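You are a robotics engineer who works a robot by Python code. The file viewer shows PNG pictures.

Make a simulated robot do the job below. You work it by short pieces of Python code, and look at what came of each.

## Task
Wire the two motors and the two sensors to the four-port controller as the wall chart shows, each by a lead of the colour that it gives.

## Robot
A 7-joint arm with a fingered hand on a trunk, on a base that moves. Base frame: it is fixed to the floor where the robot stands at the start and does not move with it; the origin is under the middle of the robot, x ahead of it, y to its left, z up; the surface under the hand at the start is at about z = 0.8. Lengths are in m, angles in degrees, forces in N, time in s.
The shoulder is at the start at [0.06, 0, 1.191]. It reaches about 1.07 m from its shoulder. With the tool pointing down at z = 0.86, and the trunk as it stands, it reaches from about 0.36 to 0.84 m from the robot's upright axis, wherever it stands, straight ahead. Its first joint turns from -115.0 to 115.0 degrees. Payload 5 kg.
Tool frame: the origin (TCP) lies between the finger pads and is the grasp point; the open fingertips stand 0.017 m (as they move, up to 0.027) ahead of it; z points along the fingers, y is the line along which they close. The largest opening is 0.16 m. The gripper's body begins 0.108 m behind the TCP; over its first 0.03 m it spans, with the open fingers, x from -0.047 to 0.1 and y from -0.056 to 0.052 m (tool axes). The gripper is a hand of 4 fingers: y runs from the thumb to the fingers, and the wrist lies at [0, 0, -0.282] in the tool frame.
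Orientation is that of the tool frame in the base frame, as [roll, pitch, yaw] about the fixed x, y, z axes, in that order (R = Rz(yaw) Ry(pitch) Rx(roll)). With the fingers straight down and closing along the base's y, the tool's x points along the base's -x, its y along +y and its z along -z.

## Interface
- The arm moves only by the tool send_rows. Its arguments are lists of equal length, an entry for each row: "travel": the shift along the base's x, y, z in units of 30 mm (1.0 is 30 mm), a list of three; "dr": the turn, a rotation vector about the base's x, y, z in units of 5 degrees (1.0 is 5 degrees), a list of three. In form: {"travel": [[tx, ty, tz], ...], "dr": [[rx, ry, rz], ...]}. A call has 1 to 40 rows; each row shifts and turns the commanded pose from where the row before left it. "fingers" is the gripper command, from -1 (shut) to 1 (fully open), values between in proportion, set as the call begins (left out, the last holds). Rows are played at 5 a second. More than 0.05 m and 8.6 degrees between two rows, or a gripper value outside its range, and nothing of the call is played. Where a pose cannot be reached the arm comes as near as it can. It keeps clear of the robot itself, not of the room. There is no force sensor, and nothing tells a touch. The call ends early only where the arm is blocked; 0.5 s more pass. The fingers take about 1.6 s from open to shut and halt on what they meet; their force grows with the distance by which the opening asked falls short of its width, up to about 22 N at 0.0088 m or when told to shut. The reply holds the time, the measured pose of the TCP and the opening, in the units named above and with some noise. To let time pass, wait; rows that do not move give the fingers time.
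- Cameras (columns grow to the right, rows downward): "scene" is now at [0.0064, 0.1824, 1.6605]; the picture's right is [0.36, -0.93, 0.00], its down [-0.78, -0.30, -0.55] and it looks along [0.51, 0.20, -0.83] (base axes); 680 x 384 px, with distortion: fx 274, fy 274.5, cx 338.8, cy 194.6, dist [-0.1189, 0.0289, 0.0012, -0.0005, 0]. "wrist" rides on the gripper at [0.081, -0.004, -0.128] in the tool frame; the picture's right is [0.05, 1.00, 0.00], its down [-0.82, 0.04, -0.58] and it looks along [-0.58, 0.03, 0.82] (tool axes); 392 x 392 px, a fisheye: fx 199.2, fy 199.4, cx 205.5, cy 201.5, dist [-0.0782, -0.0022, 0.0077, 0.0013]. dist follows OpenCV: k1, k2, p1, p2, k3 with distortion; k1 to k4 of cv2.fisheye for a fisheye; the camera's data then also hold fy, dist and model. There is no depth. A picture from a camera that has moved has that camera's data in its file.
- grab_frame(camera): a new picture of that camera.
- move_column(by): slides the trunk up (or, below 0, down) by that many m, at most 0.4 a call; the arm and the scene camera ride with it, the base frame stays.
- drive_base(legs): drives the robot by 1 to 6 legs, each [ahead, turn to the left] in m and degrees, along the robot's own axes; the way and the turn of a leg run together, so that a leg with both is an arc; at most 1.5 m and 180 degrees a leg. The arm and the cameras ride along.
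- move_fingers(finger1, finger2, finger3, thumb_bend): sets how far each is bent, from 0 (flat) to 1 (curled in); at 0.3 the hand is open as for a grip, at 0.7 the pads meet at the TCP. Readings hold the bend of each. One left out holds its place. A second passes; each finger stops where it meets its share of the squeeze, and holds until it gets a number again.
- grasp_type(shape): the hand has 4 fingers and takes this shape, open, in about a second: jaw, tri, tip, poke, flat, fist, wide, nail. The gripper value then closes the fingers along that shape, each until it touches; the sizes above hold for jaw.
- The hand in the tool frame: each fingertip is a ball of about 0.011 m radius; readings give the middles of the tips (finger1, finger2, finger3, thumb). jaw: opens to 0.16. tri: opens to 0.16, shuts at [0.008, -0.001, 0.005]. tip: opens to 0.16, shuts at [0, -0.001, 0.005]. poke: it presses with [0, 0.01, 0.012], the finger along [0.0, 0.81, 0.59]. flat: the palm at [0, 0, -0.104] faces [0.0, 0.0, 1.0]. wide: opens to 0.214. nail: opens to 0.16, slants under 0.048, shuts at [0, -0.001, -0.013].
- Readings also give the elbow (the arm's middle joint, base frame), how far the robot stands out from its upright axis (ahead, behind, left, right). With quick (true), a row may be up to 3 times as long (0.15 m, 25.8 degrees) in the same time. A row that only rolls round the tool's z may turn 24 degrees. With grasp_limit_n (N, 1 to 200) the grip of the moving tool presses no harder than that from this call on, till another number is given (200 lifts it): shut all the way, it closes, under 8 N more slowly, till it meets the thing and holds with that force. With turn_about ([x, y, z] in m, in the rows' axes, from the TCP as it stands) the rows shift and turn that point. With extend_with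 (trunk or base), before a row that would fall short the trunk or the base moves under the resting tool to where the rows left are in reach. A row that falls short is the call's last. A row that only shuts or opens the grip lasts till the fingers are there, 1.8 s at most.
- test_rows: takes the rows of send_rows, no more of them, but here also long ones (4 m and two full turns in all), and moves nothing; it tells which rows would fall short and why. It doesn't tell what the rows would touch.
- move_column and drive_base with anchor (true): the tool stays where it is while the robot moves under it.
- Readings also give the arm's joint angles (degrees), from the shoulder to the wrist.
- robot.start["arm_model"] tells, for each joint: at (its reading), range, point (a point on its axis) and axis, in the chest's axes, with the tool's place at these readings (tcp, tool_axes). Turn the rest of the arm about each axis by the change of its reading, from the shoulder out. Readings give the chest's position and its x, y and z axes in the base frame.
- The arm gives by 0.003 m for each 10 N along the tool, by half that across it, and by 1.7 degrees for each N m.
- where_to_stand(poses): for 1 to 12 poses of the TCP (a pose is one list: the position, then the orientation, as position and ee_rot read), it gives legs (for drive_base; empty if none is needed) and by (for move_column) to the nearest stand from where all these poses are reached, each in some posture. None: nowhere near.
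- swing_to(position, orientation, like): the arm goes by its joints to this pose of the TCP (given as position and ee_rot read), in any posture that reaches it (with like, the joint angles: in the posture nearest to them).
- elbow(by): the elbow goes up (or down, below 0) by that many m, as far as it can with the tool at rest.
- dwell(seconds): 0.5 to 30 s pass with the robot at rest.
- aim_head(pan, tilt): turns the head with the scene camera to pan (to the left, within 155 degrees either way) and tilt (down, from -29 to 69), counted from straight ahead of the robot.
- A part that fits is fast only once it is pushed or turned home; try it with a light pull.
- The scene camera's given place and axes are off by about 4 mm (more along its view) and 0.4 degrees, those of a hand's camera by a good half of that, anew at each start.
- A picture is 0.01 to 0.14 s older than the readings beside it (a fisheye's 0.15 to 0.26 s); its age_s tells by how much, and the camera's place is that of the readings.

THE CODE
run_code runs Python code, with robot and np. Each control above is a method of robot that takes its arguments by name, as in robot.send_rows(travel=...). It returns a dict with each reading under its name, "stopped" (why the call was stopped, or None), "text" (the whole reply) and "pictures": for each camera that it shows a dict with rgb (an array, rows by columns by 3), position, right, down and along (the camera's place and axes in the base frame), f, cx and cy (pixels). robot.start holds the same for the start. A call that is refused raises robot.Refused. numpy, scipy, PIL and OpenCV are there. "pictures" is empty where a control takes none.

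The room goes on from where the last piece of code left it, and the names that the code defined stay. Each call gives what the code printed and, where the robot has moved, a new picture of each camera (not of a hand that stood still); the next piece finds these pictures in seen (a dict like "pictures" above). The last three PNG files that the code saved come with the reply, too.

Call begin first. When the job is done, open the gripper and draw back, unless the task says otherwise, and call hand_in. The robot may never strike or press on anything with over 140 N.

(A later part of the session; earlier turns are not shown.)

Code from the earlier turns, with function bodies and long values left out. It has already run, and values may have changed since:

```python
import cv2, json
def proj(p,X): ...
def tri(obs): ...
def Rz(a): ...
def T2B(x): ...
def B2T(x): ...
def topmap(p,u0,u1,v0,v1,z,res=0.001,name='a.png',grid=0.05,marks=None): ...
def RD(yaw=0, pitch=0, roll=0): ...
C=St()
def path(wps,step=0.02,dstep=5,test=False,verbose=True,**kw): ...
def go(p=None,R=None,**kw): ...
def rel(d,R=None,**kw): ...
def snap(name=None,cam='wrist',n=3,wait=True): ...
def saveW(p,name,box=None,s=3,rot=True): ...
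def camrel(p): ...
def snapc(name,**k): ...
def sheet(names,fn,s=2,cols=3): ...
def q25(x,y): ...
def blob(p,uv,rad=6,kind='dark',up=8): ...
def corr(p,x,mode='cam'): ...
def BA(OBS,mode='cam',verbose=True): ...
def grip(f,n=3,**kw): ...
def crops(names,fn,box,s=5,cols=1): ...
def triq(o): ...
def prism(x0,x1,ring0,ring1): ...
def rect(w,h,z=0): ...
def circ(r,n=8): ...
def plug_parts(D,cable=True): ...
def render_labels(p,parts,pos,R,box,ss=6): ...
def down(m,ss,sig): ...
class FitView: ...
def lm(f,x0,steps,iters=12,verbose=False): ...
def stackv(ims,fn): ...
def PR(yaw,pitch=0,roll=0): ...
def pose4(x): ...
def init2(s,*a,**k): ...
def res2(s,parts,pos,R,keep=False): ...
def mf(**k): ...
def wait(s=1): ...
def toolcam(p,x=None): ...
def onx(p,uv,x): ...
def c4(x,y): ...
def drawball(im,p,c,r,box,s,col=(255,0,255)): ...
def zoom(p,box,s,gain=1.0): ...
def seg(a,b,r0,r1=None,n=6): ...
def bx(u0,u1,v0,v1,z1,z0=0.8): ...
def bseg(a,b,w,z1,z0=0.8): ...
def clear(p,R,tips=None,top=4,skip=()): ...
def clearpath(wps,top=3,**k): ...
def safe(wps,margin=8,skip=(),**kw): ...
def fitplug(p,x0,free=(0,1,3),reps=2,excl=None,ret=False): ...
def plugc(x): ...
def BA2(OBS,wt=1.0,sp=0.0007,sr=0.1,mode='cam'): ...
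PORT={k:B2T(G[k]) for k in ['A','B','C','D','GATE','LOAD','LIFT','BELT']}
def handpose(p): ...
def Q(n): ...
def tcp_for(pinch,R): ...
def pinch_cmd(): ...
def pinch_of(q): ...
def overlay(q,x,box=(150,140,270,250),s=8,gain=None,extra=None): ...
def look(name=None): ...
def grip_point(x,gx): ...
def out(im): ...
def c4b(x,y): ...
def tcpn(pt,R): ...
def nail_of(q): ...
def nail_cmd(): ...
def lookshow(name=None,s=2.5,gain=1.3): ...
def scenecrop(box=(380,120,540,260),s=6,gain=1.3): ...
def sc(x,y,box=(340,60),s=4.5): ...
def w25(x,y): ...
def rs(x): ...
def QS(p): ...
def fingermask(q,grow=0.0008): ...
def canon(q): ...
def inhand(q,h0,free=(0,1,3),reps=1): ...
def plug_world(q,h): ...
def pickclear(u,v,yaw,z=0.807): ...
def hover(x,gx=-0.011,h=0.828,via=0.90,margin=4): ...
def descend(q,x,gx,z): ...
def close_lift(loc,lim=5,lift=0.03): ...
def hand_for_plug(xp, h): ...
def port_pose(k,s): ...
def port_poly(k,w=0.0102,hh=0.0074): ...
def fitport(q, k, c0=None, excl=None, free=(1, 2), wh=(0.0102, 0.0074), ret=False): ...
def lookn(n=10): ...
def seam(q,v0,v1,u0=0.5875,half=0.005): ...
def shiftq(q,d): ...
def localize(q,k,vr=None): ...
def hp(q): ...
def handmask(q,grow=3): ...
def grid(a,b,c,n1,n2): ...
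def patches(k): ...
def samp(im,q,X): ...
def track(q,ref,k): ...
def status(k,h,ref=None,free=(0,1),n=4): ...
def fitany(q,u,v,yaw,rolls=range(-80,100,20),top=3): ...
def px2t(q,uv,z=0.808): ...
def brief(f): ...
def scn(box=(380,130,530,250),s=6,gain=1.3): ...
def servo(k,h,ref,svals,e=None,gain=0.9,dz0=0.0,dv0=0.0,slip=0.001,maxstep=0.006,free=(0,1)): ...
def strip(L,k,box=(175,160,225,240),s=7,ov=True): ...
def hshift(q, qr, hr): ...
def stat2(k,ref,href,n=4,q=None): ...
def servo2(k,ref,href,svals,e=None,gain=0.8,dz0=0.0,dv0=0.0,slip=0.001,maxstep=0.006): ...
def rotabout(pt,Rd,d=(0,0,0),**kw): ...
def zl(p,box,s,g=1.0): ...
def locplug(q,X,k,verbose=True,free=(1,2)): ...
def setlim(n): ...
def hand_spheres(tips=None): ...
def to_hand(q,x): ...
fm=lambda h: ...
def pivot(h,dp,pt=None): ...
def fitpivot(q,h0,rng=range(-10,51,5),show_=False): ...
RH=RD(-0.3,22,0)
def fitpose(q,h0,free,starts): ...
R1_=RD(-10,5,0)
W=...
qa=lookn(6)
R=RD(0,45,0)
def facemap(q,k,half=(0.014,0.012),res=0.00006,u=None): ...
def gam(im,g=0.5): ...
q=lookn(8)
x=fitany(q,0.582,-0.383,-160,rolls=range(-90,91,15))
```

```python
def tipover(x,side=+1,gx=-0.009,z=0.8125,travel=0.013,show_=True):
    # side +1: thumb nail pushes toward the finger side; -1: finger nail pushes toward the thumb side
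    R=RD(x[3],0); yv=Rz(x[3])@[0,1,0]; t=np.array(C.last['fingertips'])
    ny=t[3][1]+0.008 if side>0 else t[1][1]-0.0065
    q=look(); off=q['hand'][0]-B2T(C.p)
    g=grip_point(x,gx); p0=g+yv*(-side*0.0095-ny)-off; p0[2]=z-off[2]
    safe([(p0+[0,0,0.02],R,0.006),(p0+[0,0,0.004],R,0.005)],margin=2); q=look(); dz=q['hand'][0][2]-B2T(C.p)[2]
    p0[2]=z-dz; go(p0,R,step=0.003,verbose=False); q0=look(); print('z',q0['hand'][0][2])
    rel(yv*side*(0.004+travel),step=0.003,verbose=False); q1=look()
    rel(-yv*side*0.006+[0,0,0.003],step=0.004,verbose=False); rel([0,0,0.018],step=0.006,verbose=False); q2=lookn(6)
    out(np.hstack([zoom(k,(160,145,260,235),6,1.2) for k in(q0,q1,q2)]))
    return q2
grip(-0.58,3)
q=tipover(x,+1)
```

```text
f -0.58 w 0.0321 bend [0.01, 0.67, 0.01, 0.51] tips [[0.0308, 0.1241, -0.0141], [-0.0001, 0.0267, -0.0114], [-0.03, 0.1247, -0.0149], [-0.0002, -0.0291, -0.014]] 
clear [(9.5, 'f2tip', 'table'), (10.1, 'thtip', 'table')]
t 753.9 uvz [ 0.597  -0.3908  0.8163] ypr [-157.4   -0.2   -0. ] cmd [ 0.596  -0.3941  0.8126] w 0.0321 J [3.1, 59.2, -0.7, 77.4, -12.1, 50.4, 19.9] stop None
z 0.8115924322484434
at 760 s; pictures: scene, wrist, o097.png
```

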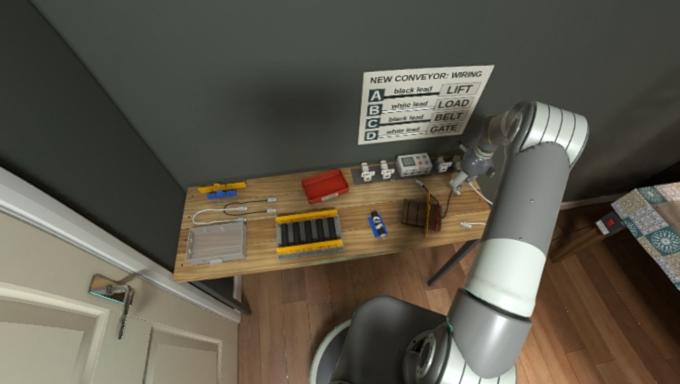

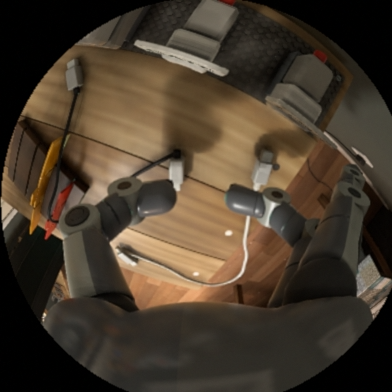

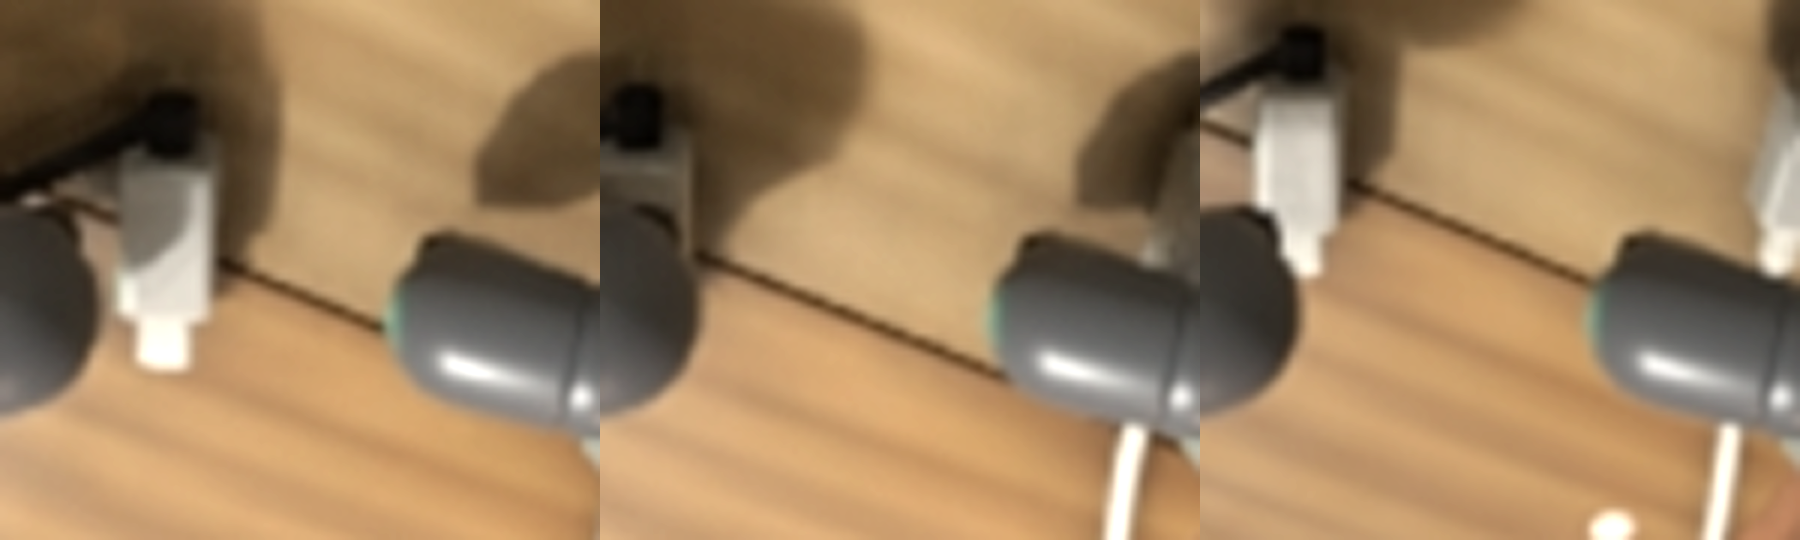

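```python
x,rms,fv=fitplug(q,x,excl=fingermask(q)); print(x)
q=tipover(x,+1,z=0.8085,travel=0.012)
```

```text
[   0.5827   -0.3837    0.8065 -156.3163    0.       90.    ]
clear [(6.3, 'f2tip', 'table'), (6.9, 'thtip', 'table')]
t 762.0 uvz [ 0.5946 -0.3898  0.8119] ypr [-156.5   -0.2    0. ] cmd [ 0.5954 -0.3952  0.8094] w 0.0321 J [3.3, 59.4, -0.6, 77.5, -12.1, 50.0, 18.9] stop None
z 0.8083917757524035
at 768 s; pictures: scene, wrist, o098.png
```

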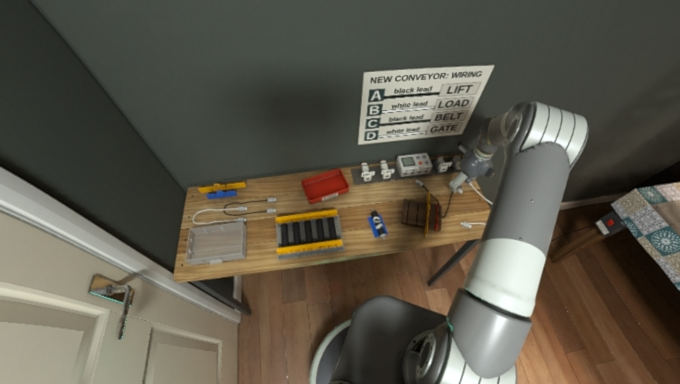

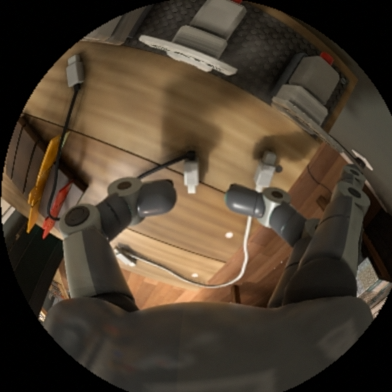

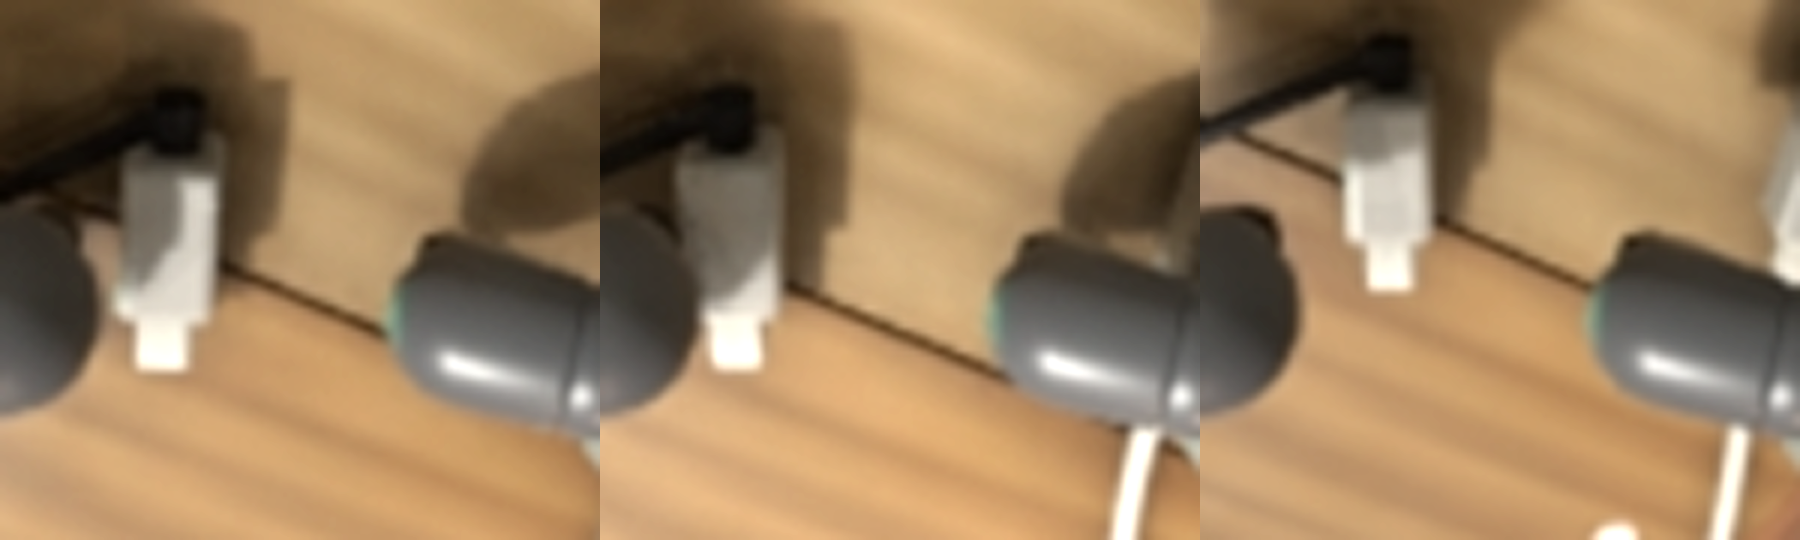

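```python
x,rms,fv=fitplug(q,x+[0.005,-0.011,0,0,0,0],excl=fingermask(q)); print(x,rms)
grip(-0.76,2)
q,x=hover(x,gx=-0.011,h=0.828,via=None)
q,x,loc=descend(q,x,-0.011,0.807)
q0=look(); grip(-1,6,grasp_limit_n=5); q1=look(); rel([0,0,0.025],step=0.005); q2=look(); print(C.last['fingertips'])
out(np.hstack([zoom(k,(160,145,245,230),7,1.3) for k in(q0,q1,q2)]))
```

```text
[   0.5869   -0.3944    0.8065 -154.486     0.       90.    ] 16.76782624792937
f -0.76 w 0.0193 bend [0.06, 0.71, 0.02, 0.55] tips [[0.0295, 0.118, -0.0092], [0.0001, 0.0202, -0.012], [-0.0308, 0.1223, -0.0132], [-0.0001, -0.024, -0.0139]] 
clear [(7.0, 'f1', 'LOADlab'), (20.9, 'f1', 'LOAD')]
t 770.8 uvz [ 0.5953 -0.384   0.8312] ypr [-154.5   -0.2    0.1] cmd [ 0.597  -0.3901  0.828 ] w 0.0193 J [2.9, 57.1, -0.4, 79.0, -12.7, 50.9, 17.4] stop None
plug [   0.5869   -0.3946    0.8065 -154.826     0.       90.    ] rms 11.596043567640223
nail at [ 0.596  -0.39    0.8081] want [ 0.5968 -0.3899  0.807 ] plug [   0.5873   -0.3947    0.8065 -154.8888] in hand [ 9.9289 -0.0226 -1.5629] hand ypr [-154.5862   -0.2027    0.0385]
f -1 w 0.0036 bend [0.14, 0.74, 0.22, 0.59] tips [[0.0308, 0.1083, -0.0005], [-0.0003, 0.0104, -0.0124], [-0.0301, 0.101, 0.0017], [0.0002, -0.0165, -0.0146]] 
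t 779.3 uvz [ 0.597  -0.39    0.8328] ypr [-154.6   -0.2    0.1] cmd [ 0.5979 -0.3959  0.829 ] w 0.0039 J [3.2, 57.6, -0.6, 77.6, -12.8, 52.0, 16.7] stop None
[[0.0299, 0.1052, 0.0014], [-0.0003, 0.0104, -0.0124], [-0.0303, 0.0997, 0.002], [0.0002, -0.0165, -0.0146]]
at 780 s; pictures: scene, wrist, o099.png
```

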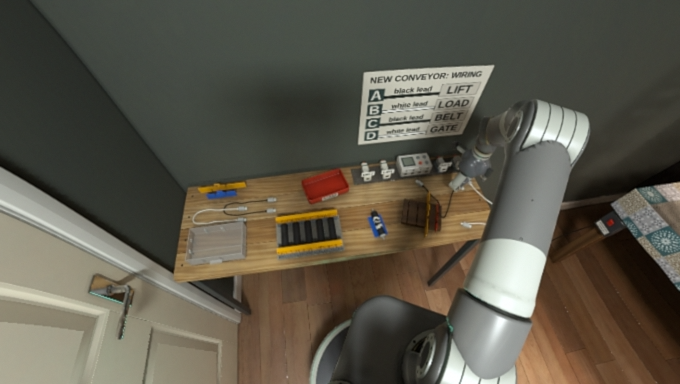

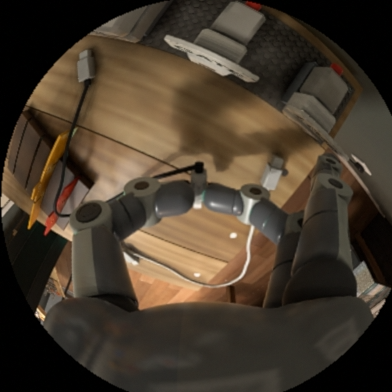

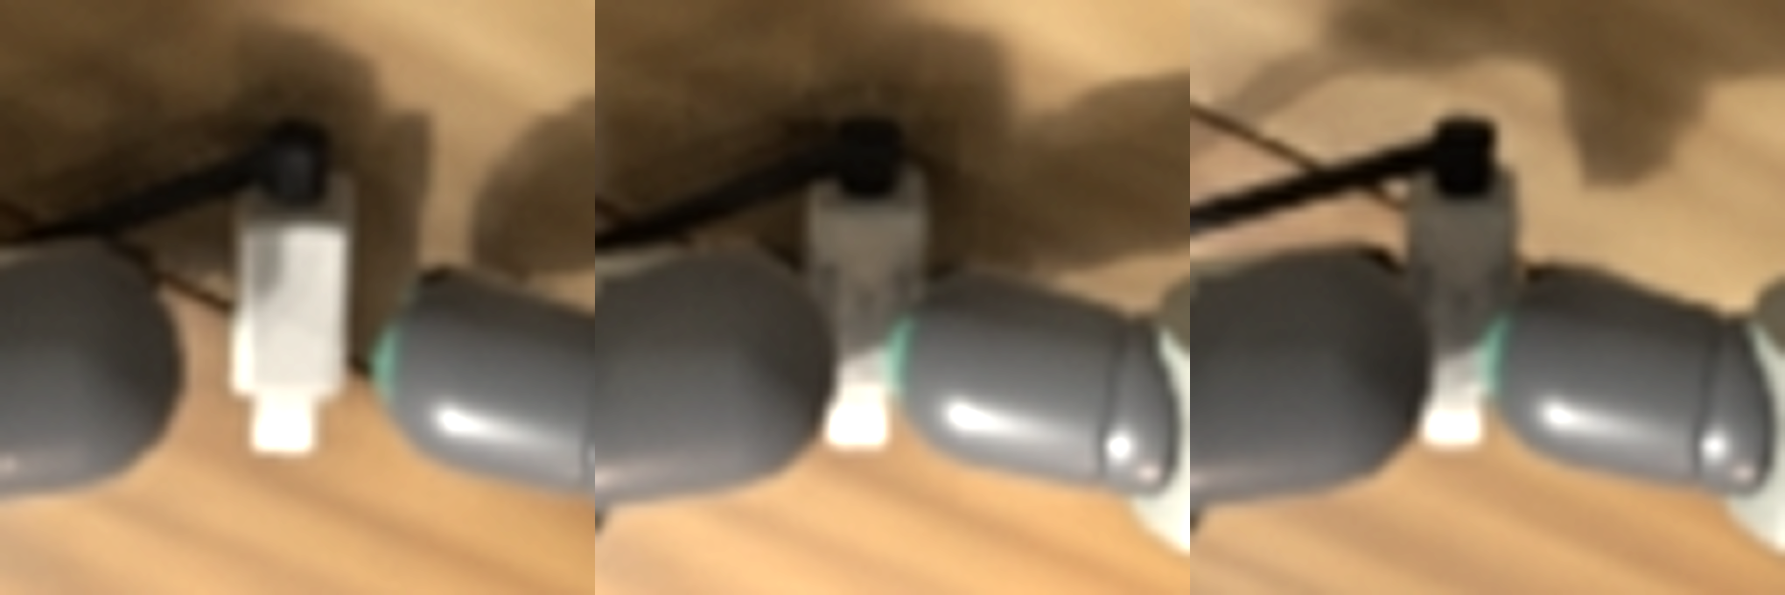

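```python
R=RD(-170,0,0)
safe([([0.585,-0.385,0.88],None,0.008),([0.55,-0.33,0.96],R,0.01),([0.58,-0.29,1.04],None,0.01)],margin=4)
q1=look()
safe([([0.62,-0.28,1.10],None,0.01),([0.625,-0.29,1.23],None,0.01),([0.56,-0.38,1.23],None,0.012)],margin=4); wait(1.5)
q=look(); ps=snap(cam='scene',wait=False); print(C.last['grip_width'])
out(np.hstack([zoom(k,(70,0,300,230),4,1.2) for k in(q1,q)])); out(zoom(ps,(380,80,580,280),4.5,1.2))
```

```text
clear [(9.3, 'f1', 'LOADlab'), (20.6, 'f1', 'LOAD')]
t 785.9 uvz [ 0.5802 -0.2852  1.0437] ypr [-169.9   -0.2    0.2] cmd [ 0.58 -0.29  1.04] w 0.0039 J [-8.2, 31.1, -5.5, 91.5, -15.0, 67.4, 33.0] stop None
clear [(39.6, 'cam', 'wall'), (89.3, 'f1', 'wall')]
t 794.6 uvz [ 0.5612 -0.3757  1.2331] ypr [-169.9   -0.3    0.2] cmd [ 0.56 -0.38  1.23] w 0.0039 J [-1.3, 28.7, -8.9, 66.9, -27.3, 102.0, 11.3] stop None
w 0.0034 bend [0.17, 0.74, 0.22, 0.59] tips [[0.0299, 0.1052, 0.0014], [0.0003, 0.0112, -0.0118], [-0.0303, 0.0997, 0.002], [-0.0003, -0.0169, -0.013]]
0.0034
at 798 s; pictures: scene, wrist, o100.png, o101.png
```

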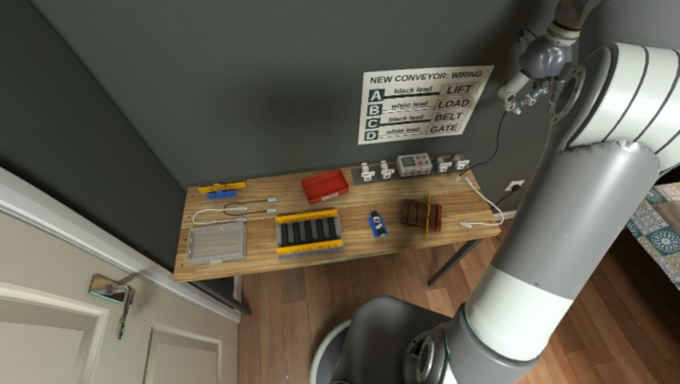

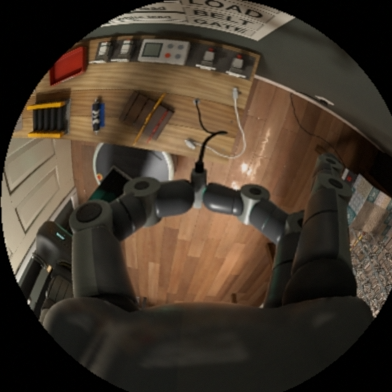

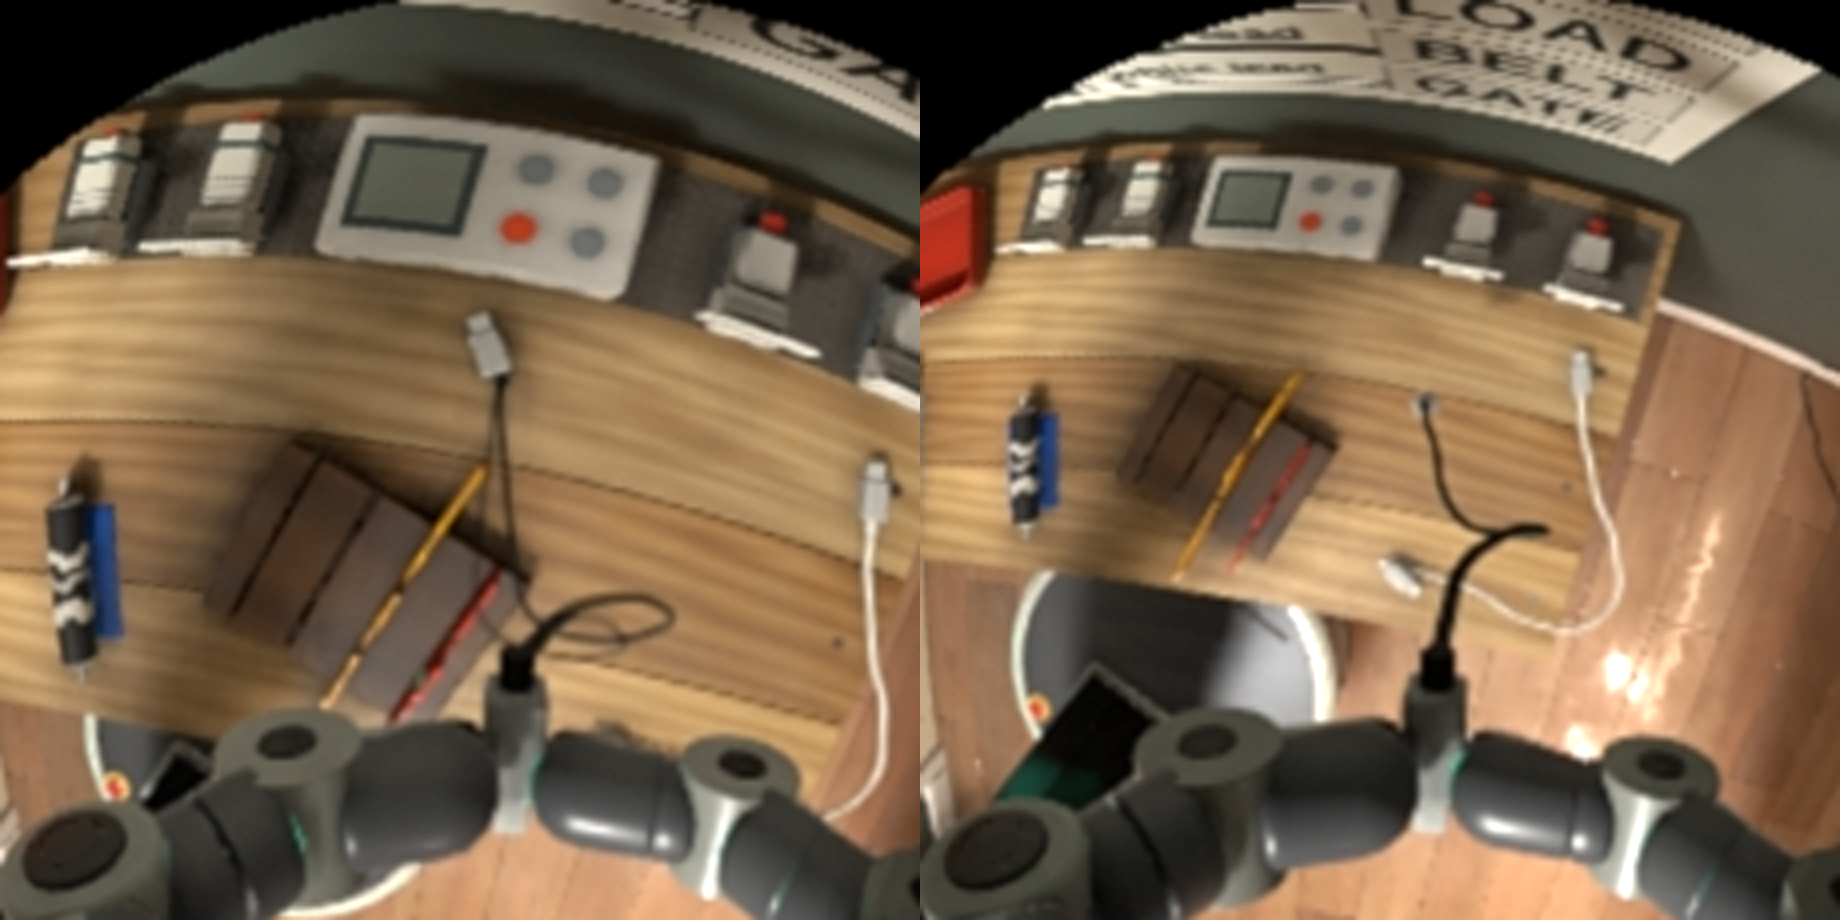

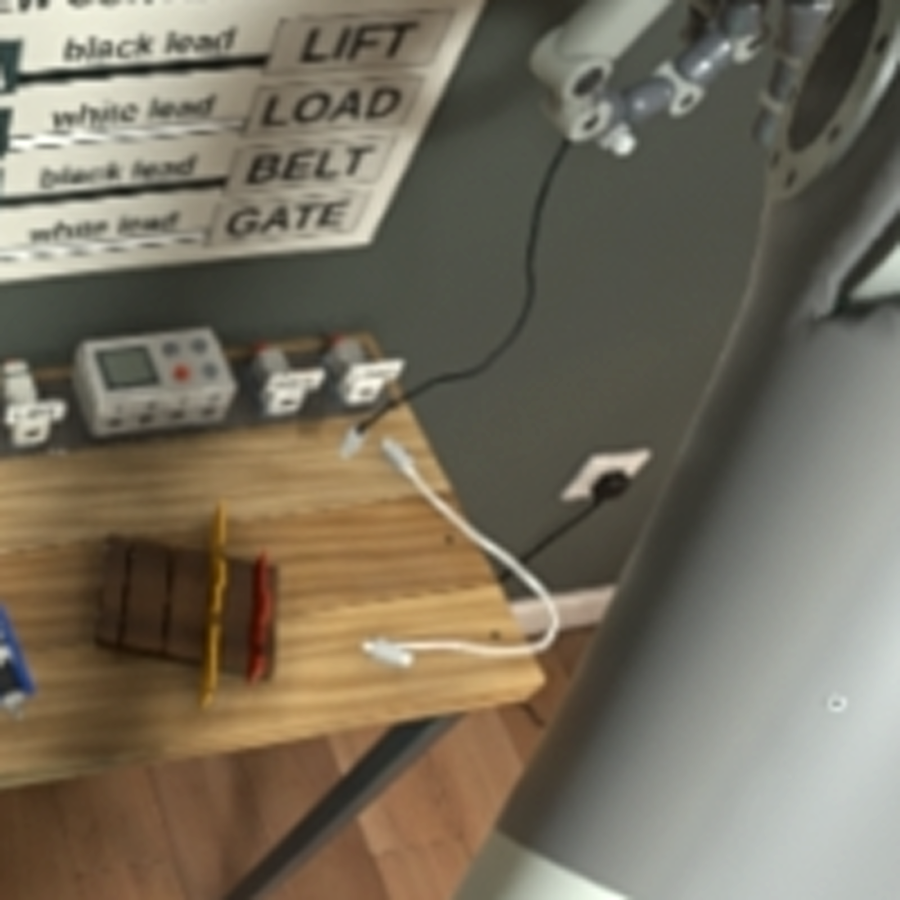

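```python
safe([([0.53,-0.39,1.22],RD(-230,0,0),0.012),([0.51,-0.39,1.21],RD(-295,0,0),0.012)],margin=4,dstep=7); wait(2)
q=look(); ps=snap(cam='scene',wait=False); print(C.last['grip_width'])
out(np.hstack([zoom(q,(120,40,280,200),5,1.2),zoom(ps,(420,100,580,260),5,1.2)]))
```

```text
clear [(106.7, 'cam', 'wall'), (159.3, 'wrist', 'wall')]
t 802.1 uvz [ 0.5105 -0.3846  1.2144] ypr [65.2 -0.   0.1] cmd [ 0.51 -0.39  1.21] w 0.0037 J [-14.6, 25.4, -32.0, 78.3, -15.7, 96.0, 128.5] stop None
w 0.0037 bend [0.17, 0.74, 0.22, 0.59] tips [[0.0299, 0.1052, 0.0014], [0.0, 0.0116, -0.0112], [-0.0303, 0.0997, 0.002], [0.0011, -0.0156, -0.0139]]
0.0037
at 805 s; pictures: scene, wrist, o102.png
```

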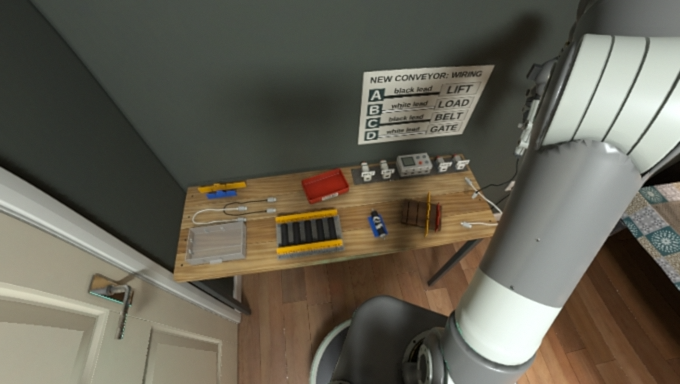

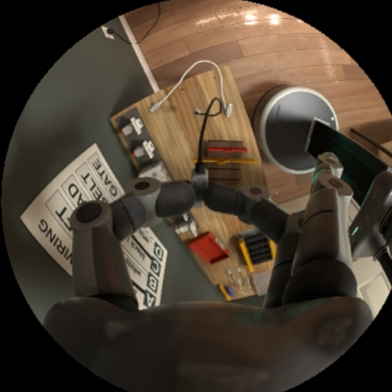

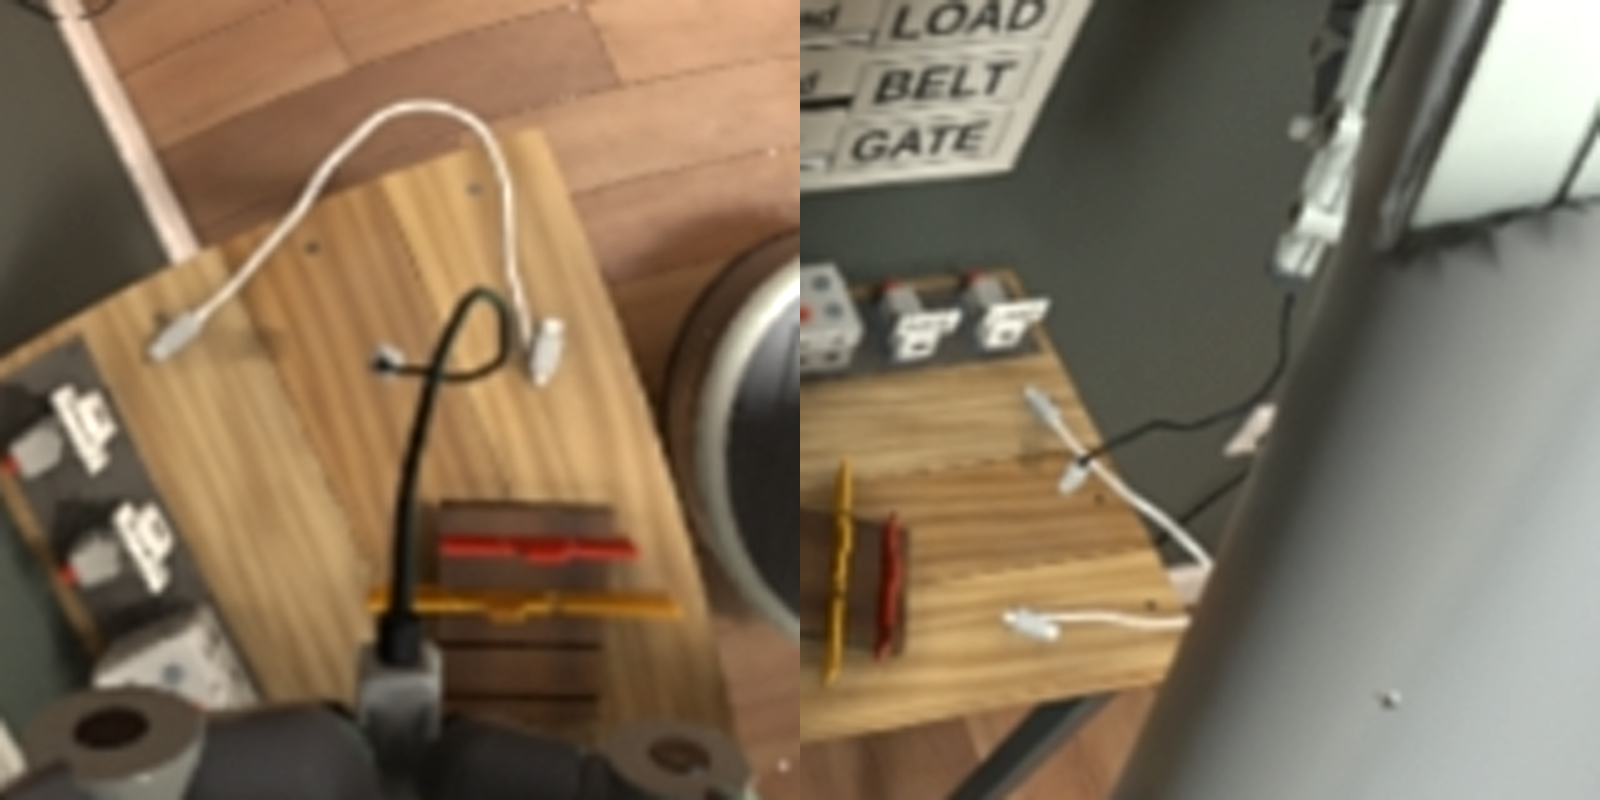

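```python
r=tri([(q,(197,112)),(QS(ps),(474.6,195.5))]); K=B2T(r[0]); off=K-B2T(C.p); print(K,off,r[1])
def land(off,start,head,R=None):
    d=np.array([np.cos(np.radians(head)),np.sin(np.radians(head)),0]); p0=np.r_[start,0.8002+0.0165+0.006]-off
    W=[([p0[0],p0[1],B2T(C.p)[2]],R,0.008),(p0,R,0.005)]
    safe(W,margin=4); wait(1.5)
    safe([(p0+d*0.045+[0,0,-0.028],None,0.005),(p0+d*0.085+[0,0,-0.068],None,0.006)],margin=4)
land(off,[0.495,-0.43],25)
q1=look()
safe([([0.615,-0.31,1.0],None,0.008),([0.62,-0.22,0.93],None,0.008)],margin=4)
q=look(); ps=snap(cam='scene',wait=False)
out(np.hstack([zoom(q1,(120,0,280,200),4,1.2),zoom(q,(120,0,280,200),4,1.2),zoom(ps,(400,130,520,250),800/120,1.2)]))
```

```text
[ 0.5207 -0.3948  0.8776] [ 0.0107 -0.0048 -0.3324] [array([ 0.5, -0.6]), array([-0.4, -0.4])]
clear [(199.2, 'th', 'wall'), (199.5, 'body', 'wall')]
t 809.0 uvz [ 0.4846 -0.4193  1.1596] ypr [65.  -0.   0.1] cmd [ 0.4843 -0.4252  1.1551] w 0.0038 J [-11.0, 27.5, -32.4, 83.6, -10.5, 87.2, 126.7] stop None
w 0.0038 bend [0.17, 0.74, 0.22, 0.59] tips [[0.0299, 0.1052, 0.0014], [0.0001, 0.011, -0.0122], [-0.0303, 0.0997, 0.002], [0.0011, -0.0156, -0.0139]]
clear [(141.4, 'th', 'wall'), (141.7, 'body', 'wall')]
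t 815.3 uvz [ 0.5632 -0.3833  1.0918] ypr [65.  -0.1  0.1] cmd [ 0.5614 -0.3893  1.0871] w 0.0035 J [-15.1, 36.2, -30.0, 80.2, -4.7, 81.2, 135.0] stop None
clear [(71.2, 'f1', 'ytab'), (71.7, 'th', 'ctrl')]
t 822.9 uvz [ 0.6217 -0.215   0.9341] ypr [64.9 -0.1  0.1] cmd [ 0.62 -0.22  0.93] w 0.0031 J [-30.3, 44.1, -25.5, 91.8, 7.8, 57.8, 155.3] stop None
at 823 s; pictures: scene, wrist, o103.png
```

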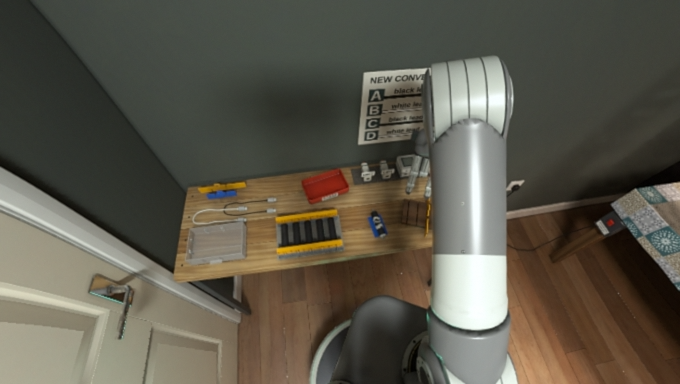

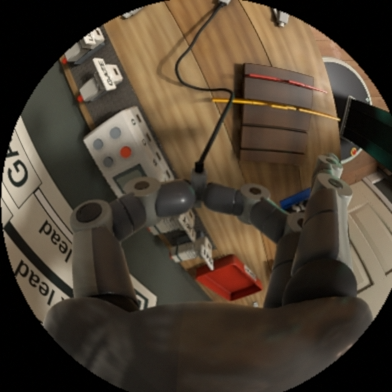

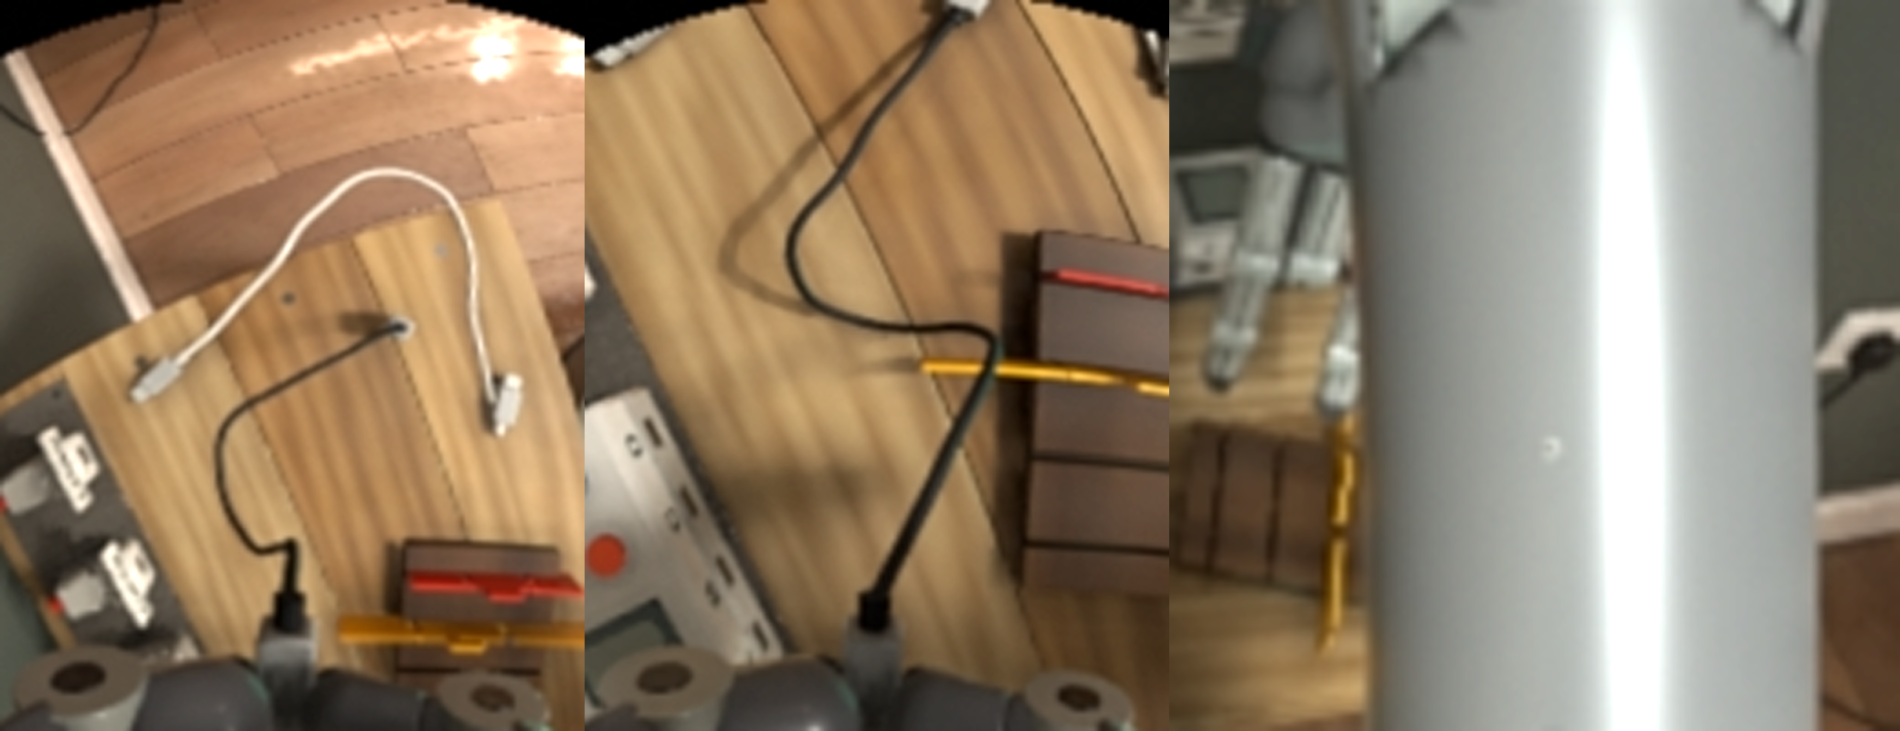

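```python
safe([([0.635,-0.16,0.905],RD(-290,-28,0),0.008)],margin=4,dstep=5)
q=lookn(8); out(zoom(q,(150,0,290,110),7,1.2))
out(topmap(q,0.42,0.70,-0.50,-0.15,0.805,0.0004,None))
```

```text
clear [(33.8, 'wrist', 'wall'), (41.0, 'th', 'LIFTlab')]
t 825.7 uvz [ 0.6361 -0.1526  0.9091] ypr [ 70.2 -28.4   0. ] cmd [ 0.635 -0.16   0.905] w 0.0031 J [-61.4, 62.7, -49.5, 84.6, 1.0, 66.2, 168.6] stop None
at 826 s; pictures: scene, wrist, o104.png, o105.png
```

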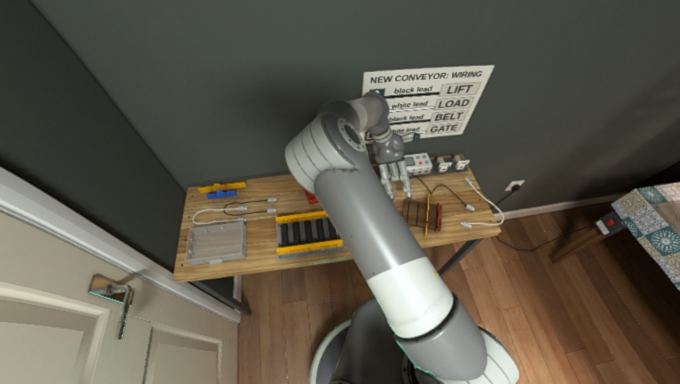

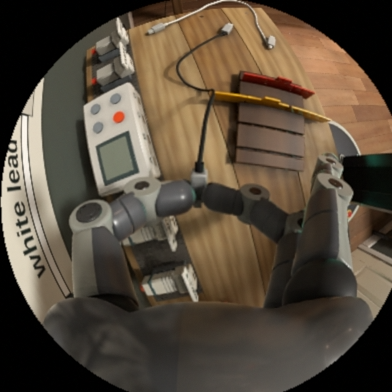

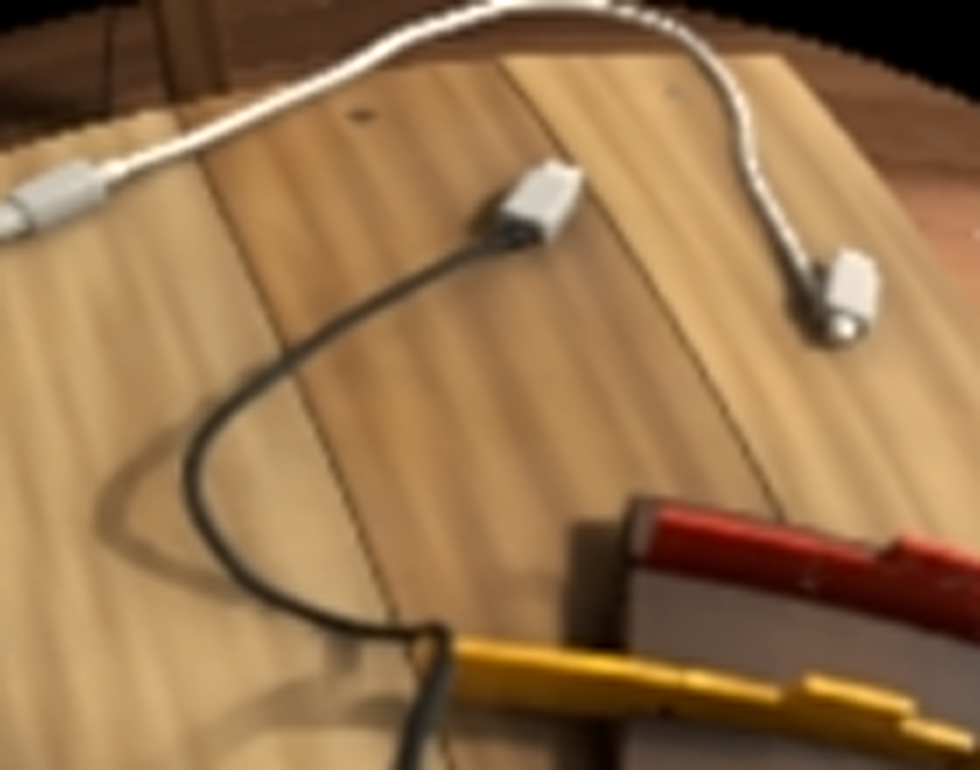

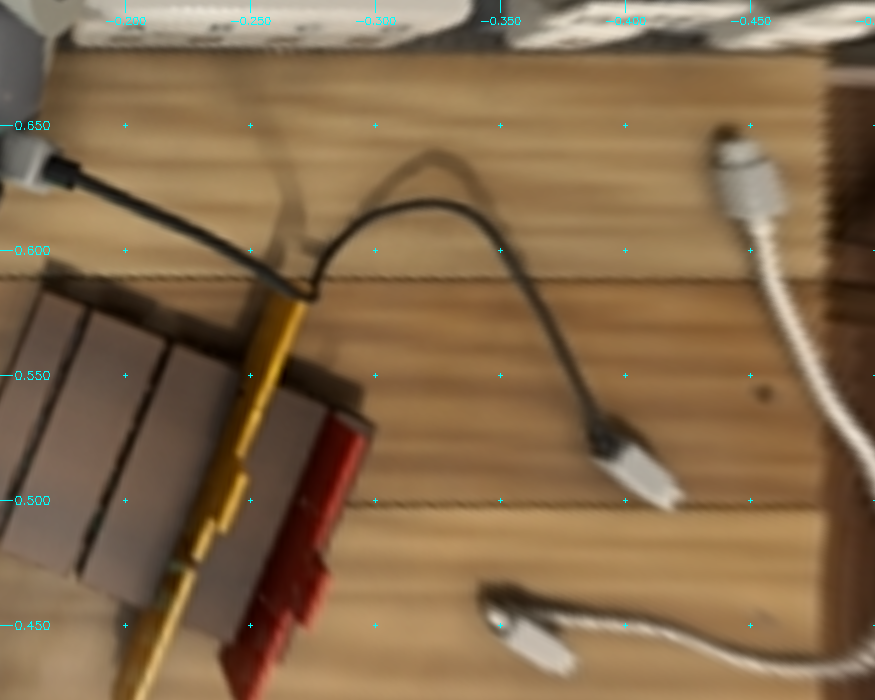

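```python
x=fitany(q,0.506,-0.411,-135,rolls=range(-90,91,15))
R=RD(-290,0,0)
print([clear(np.array([0.625,-0.125,z]),R,top=2) for z in(0.86,0.85,0.84)])
safe([([0.63,-0.14,0.90],R,0.008),([0.615,-0.125,0.856],R,0.006)],margin=3,dstep=5)
grip(-0.75,3); q1=look()
safe([([0.61,-0.13,0.93],None,0.008),([0.55,-0.30,0.95],RD(-215,0,0),0.015),([0.52,-0.40,0.92],RD(-135,0,0),0.015),([0.517,-0.402,0.845],None,0.01)],margin=3,dstep=8)
q=lookn(8); x=fitany(q,0.506,-0.411,-135,rolls=range(-90,91,15))
out(overlay(q,x,box=(160,130,250,220),s=9)); out(zoom(q1,(120,40,300,230),4,1.2))
```

```text
9.5 [   0.5067   -0.4096    0.8056 -132.1452    0.        0.    ]
10.5 [   0.5075   -0.4078    0.8065 -133.4547    0.      -90.    ]
10.5 [   0.5075   -0.4078    0.8065 -133.4547    0.       90.    ]
[[(7.1, 'th', 'LIFTlab'), (14.1, 'f3', 'roller')], [(1.8, 'th', 'LIFTlab'), (5.6, 'f3', 'roller')], [(-3.5, 'th', 'LIFTlab'), (0.1, 'f3', 'roller')]]
clear [(10.1, 'f3', 'roller'), (13.4, 'th', 'LIFTlab')]
t 829.7 uvz [ 0.6147 -0.1171  0.8608] ypr [70.  -0.1  0. ] cmd [ 0.615 -0.125  0.856] w 0.0031 J [-50.2, 53.5, -39.5, 98.2, 31.5, 53.1, 144.5] stop None
f -0.75 w 0.0201 bend [0.02, 0.7, 0.01, 0.55] tips [[0.0299, 0.1255, -0.0152], [0.0, 0.0217, -0.0106], [-0.0298, 0.1252, -0.0152], [0.0002, -0.0231, -0.0133]] 
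clear [(14.5, 'th', 'LIFTlab'), (26.0, 'th', 'LIFT')]
t 841.2 uvz [ 0.5157 -0.3959  0.8503] ypr [-134.9   -0.1    0. ] cmd [ 0.517 -0.402  0.845] w 0.0201 J [4.9, 48.8, -4.7, 93.2, -5.7, 44.4, -9.2] stop None
15.6 [   0.5028   -0.4101    0.808  -113.7725    0.       30.    ]
16.5 [   0.5055   -0.4114    0.8085 -107.1377    0.       45.    ]
17.5 [   0.5026   -0.4094    0.8084 -122.4836    0.      -60.    ]
at 842 s; pictures: scene, wrist, o106.png, o107.png
```

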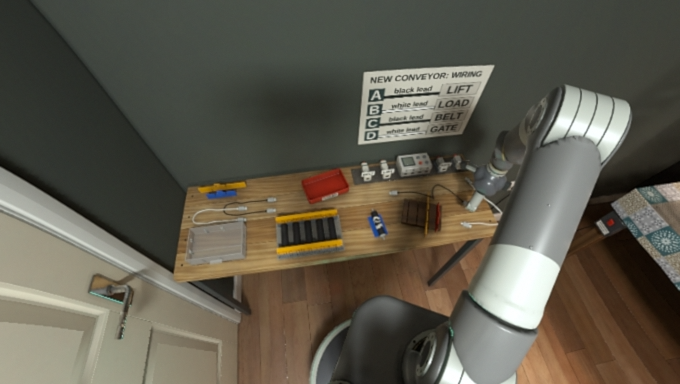

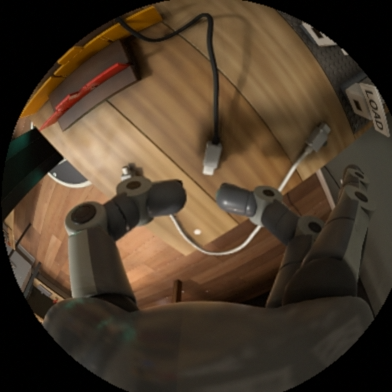

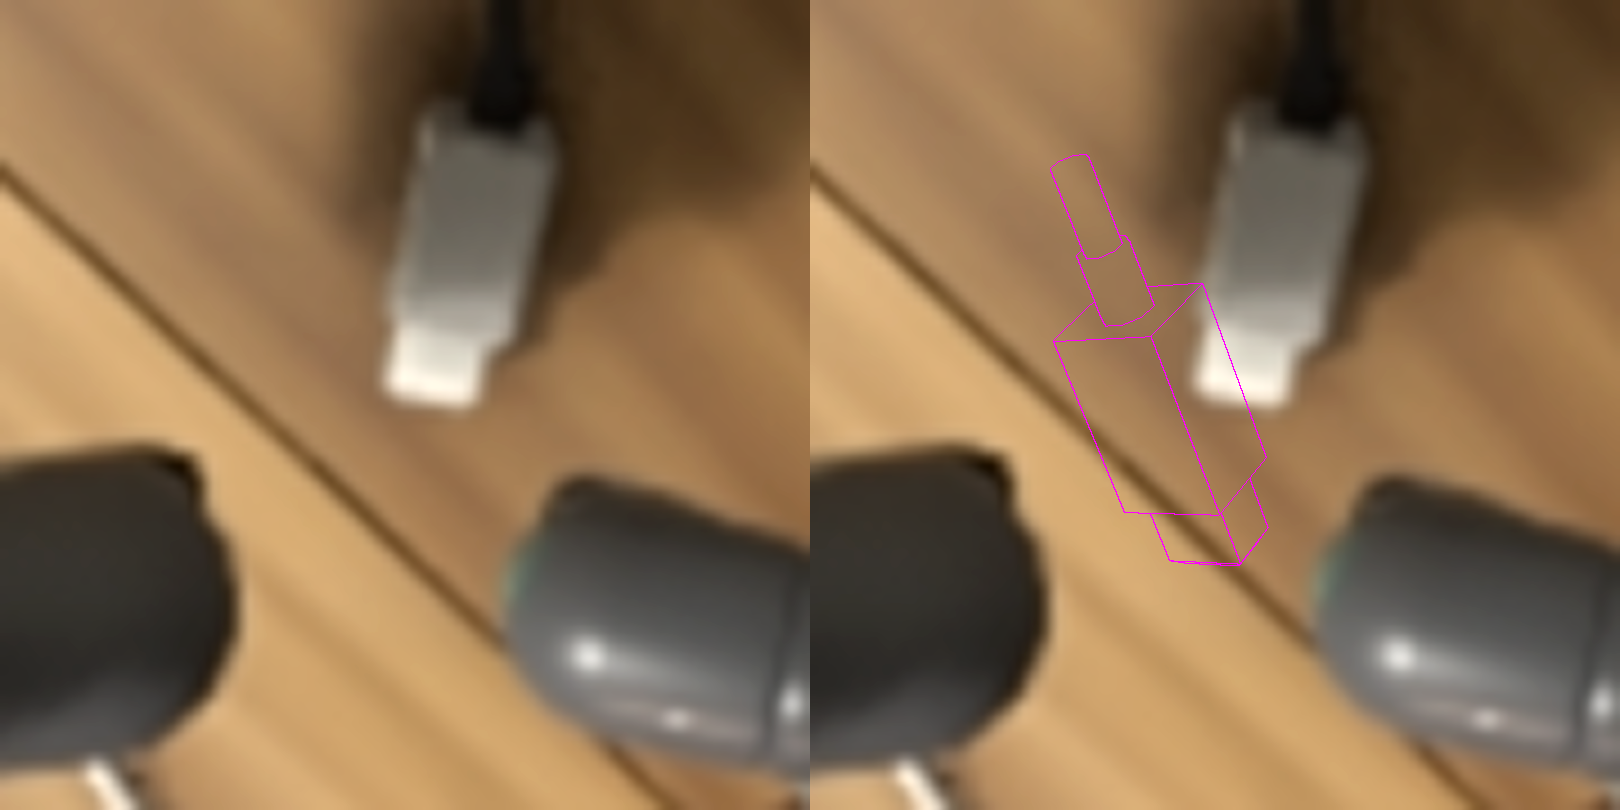

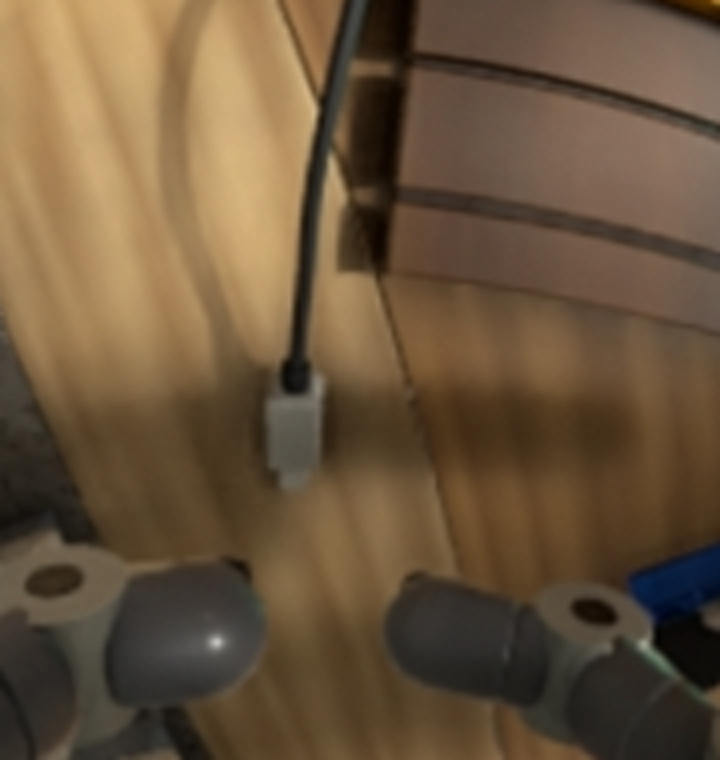

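```python
def fitpx(q,sh,rear,rolls=range(-90,91,15)):
    a=px2t(q,sh,0.810); b=px2t(q,rear,0.810); yaw=np.degrees(np.arctan2(*(a-b)[1::-1]))
    if yaw>40: yaw-=360
    return fitany(q,a[0],a[1],yaw,rolls=rolls)
x=fitpx(q,(210,167.5),(214.5,146))
x2,rms,fv=fitplug(q,x,free=(0,1,3,5),excl=fingermask(q)); print(x2,rms)
out(overlay(q,x,box=(185,125,240,190),s=10))
```

```text
12.0 [   0.5206   -0.4001    0.8056 -143.8131    0.        0.    ]
12.2 [   0.5214   -0.4002    0.807  -142.4257    0.       15.    ]
13.2 [   0.5213   -0.3995    0.8077 -143.5093    0.       75.    ]
[   0.5206   -0.4001    0.8056 -143.7004    0.        0.5282] 11.906642483322953
at 842 s; pictures: o108.png
```

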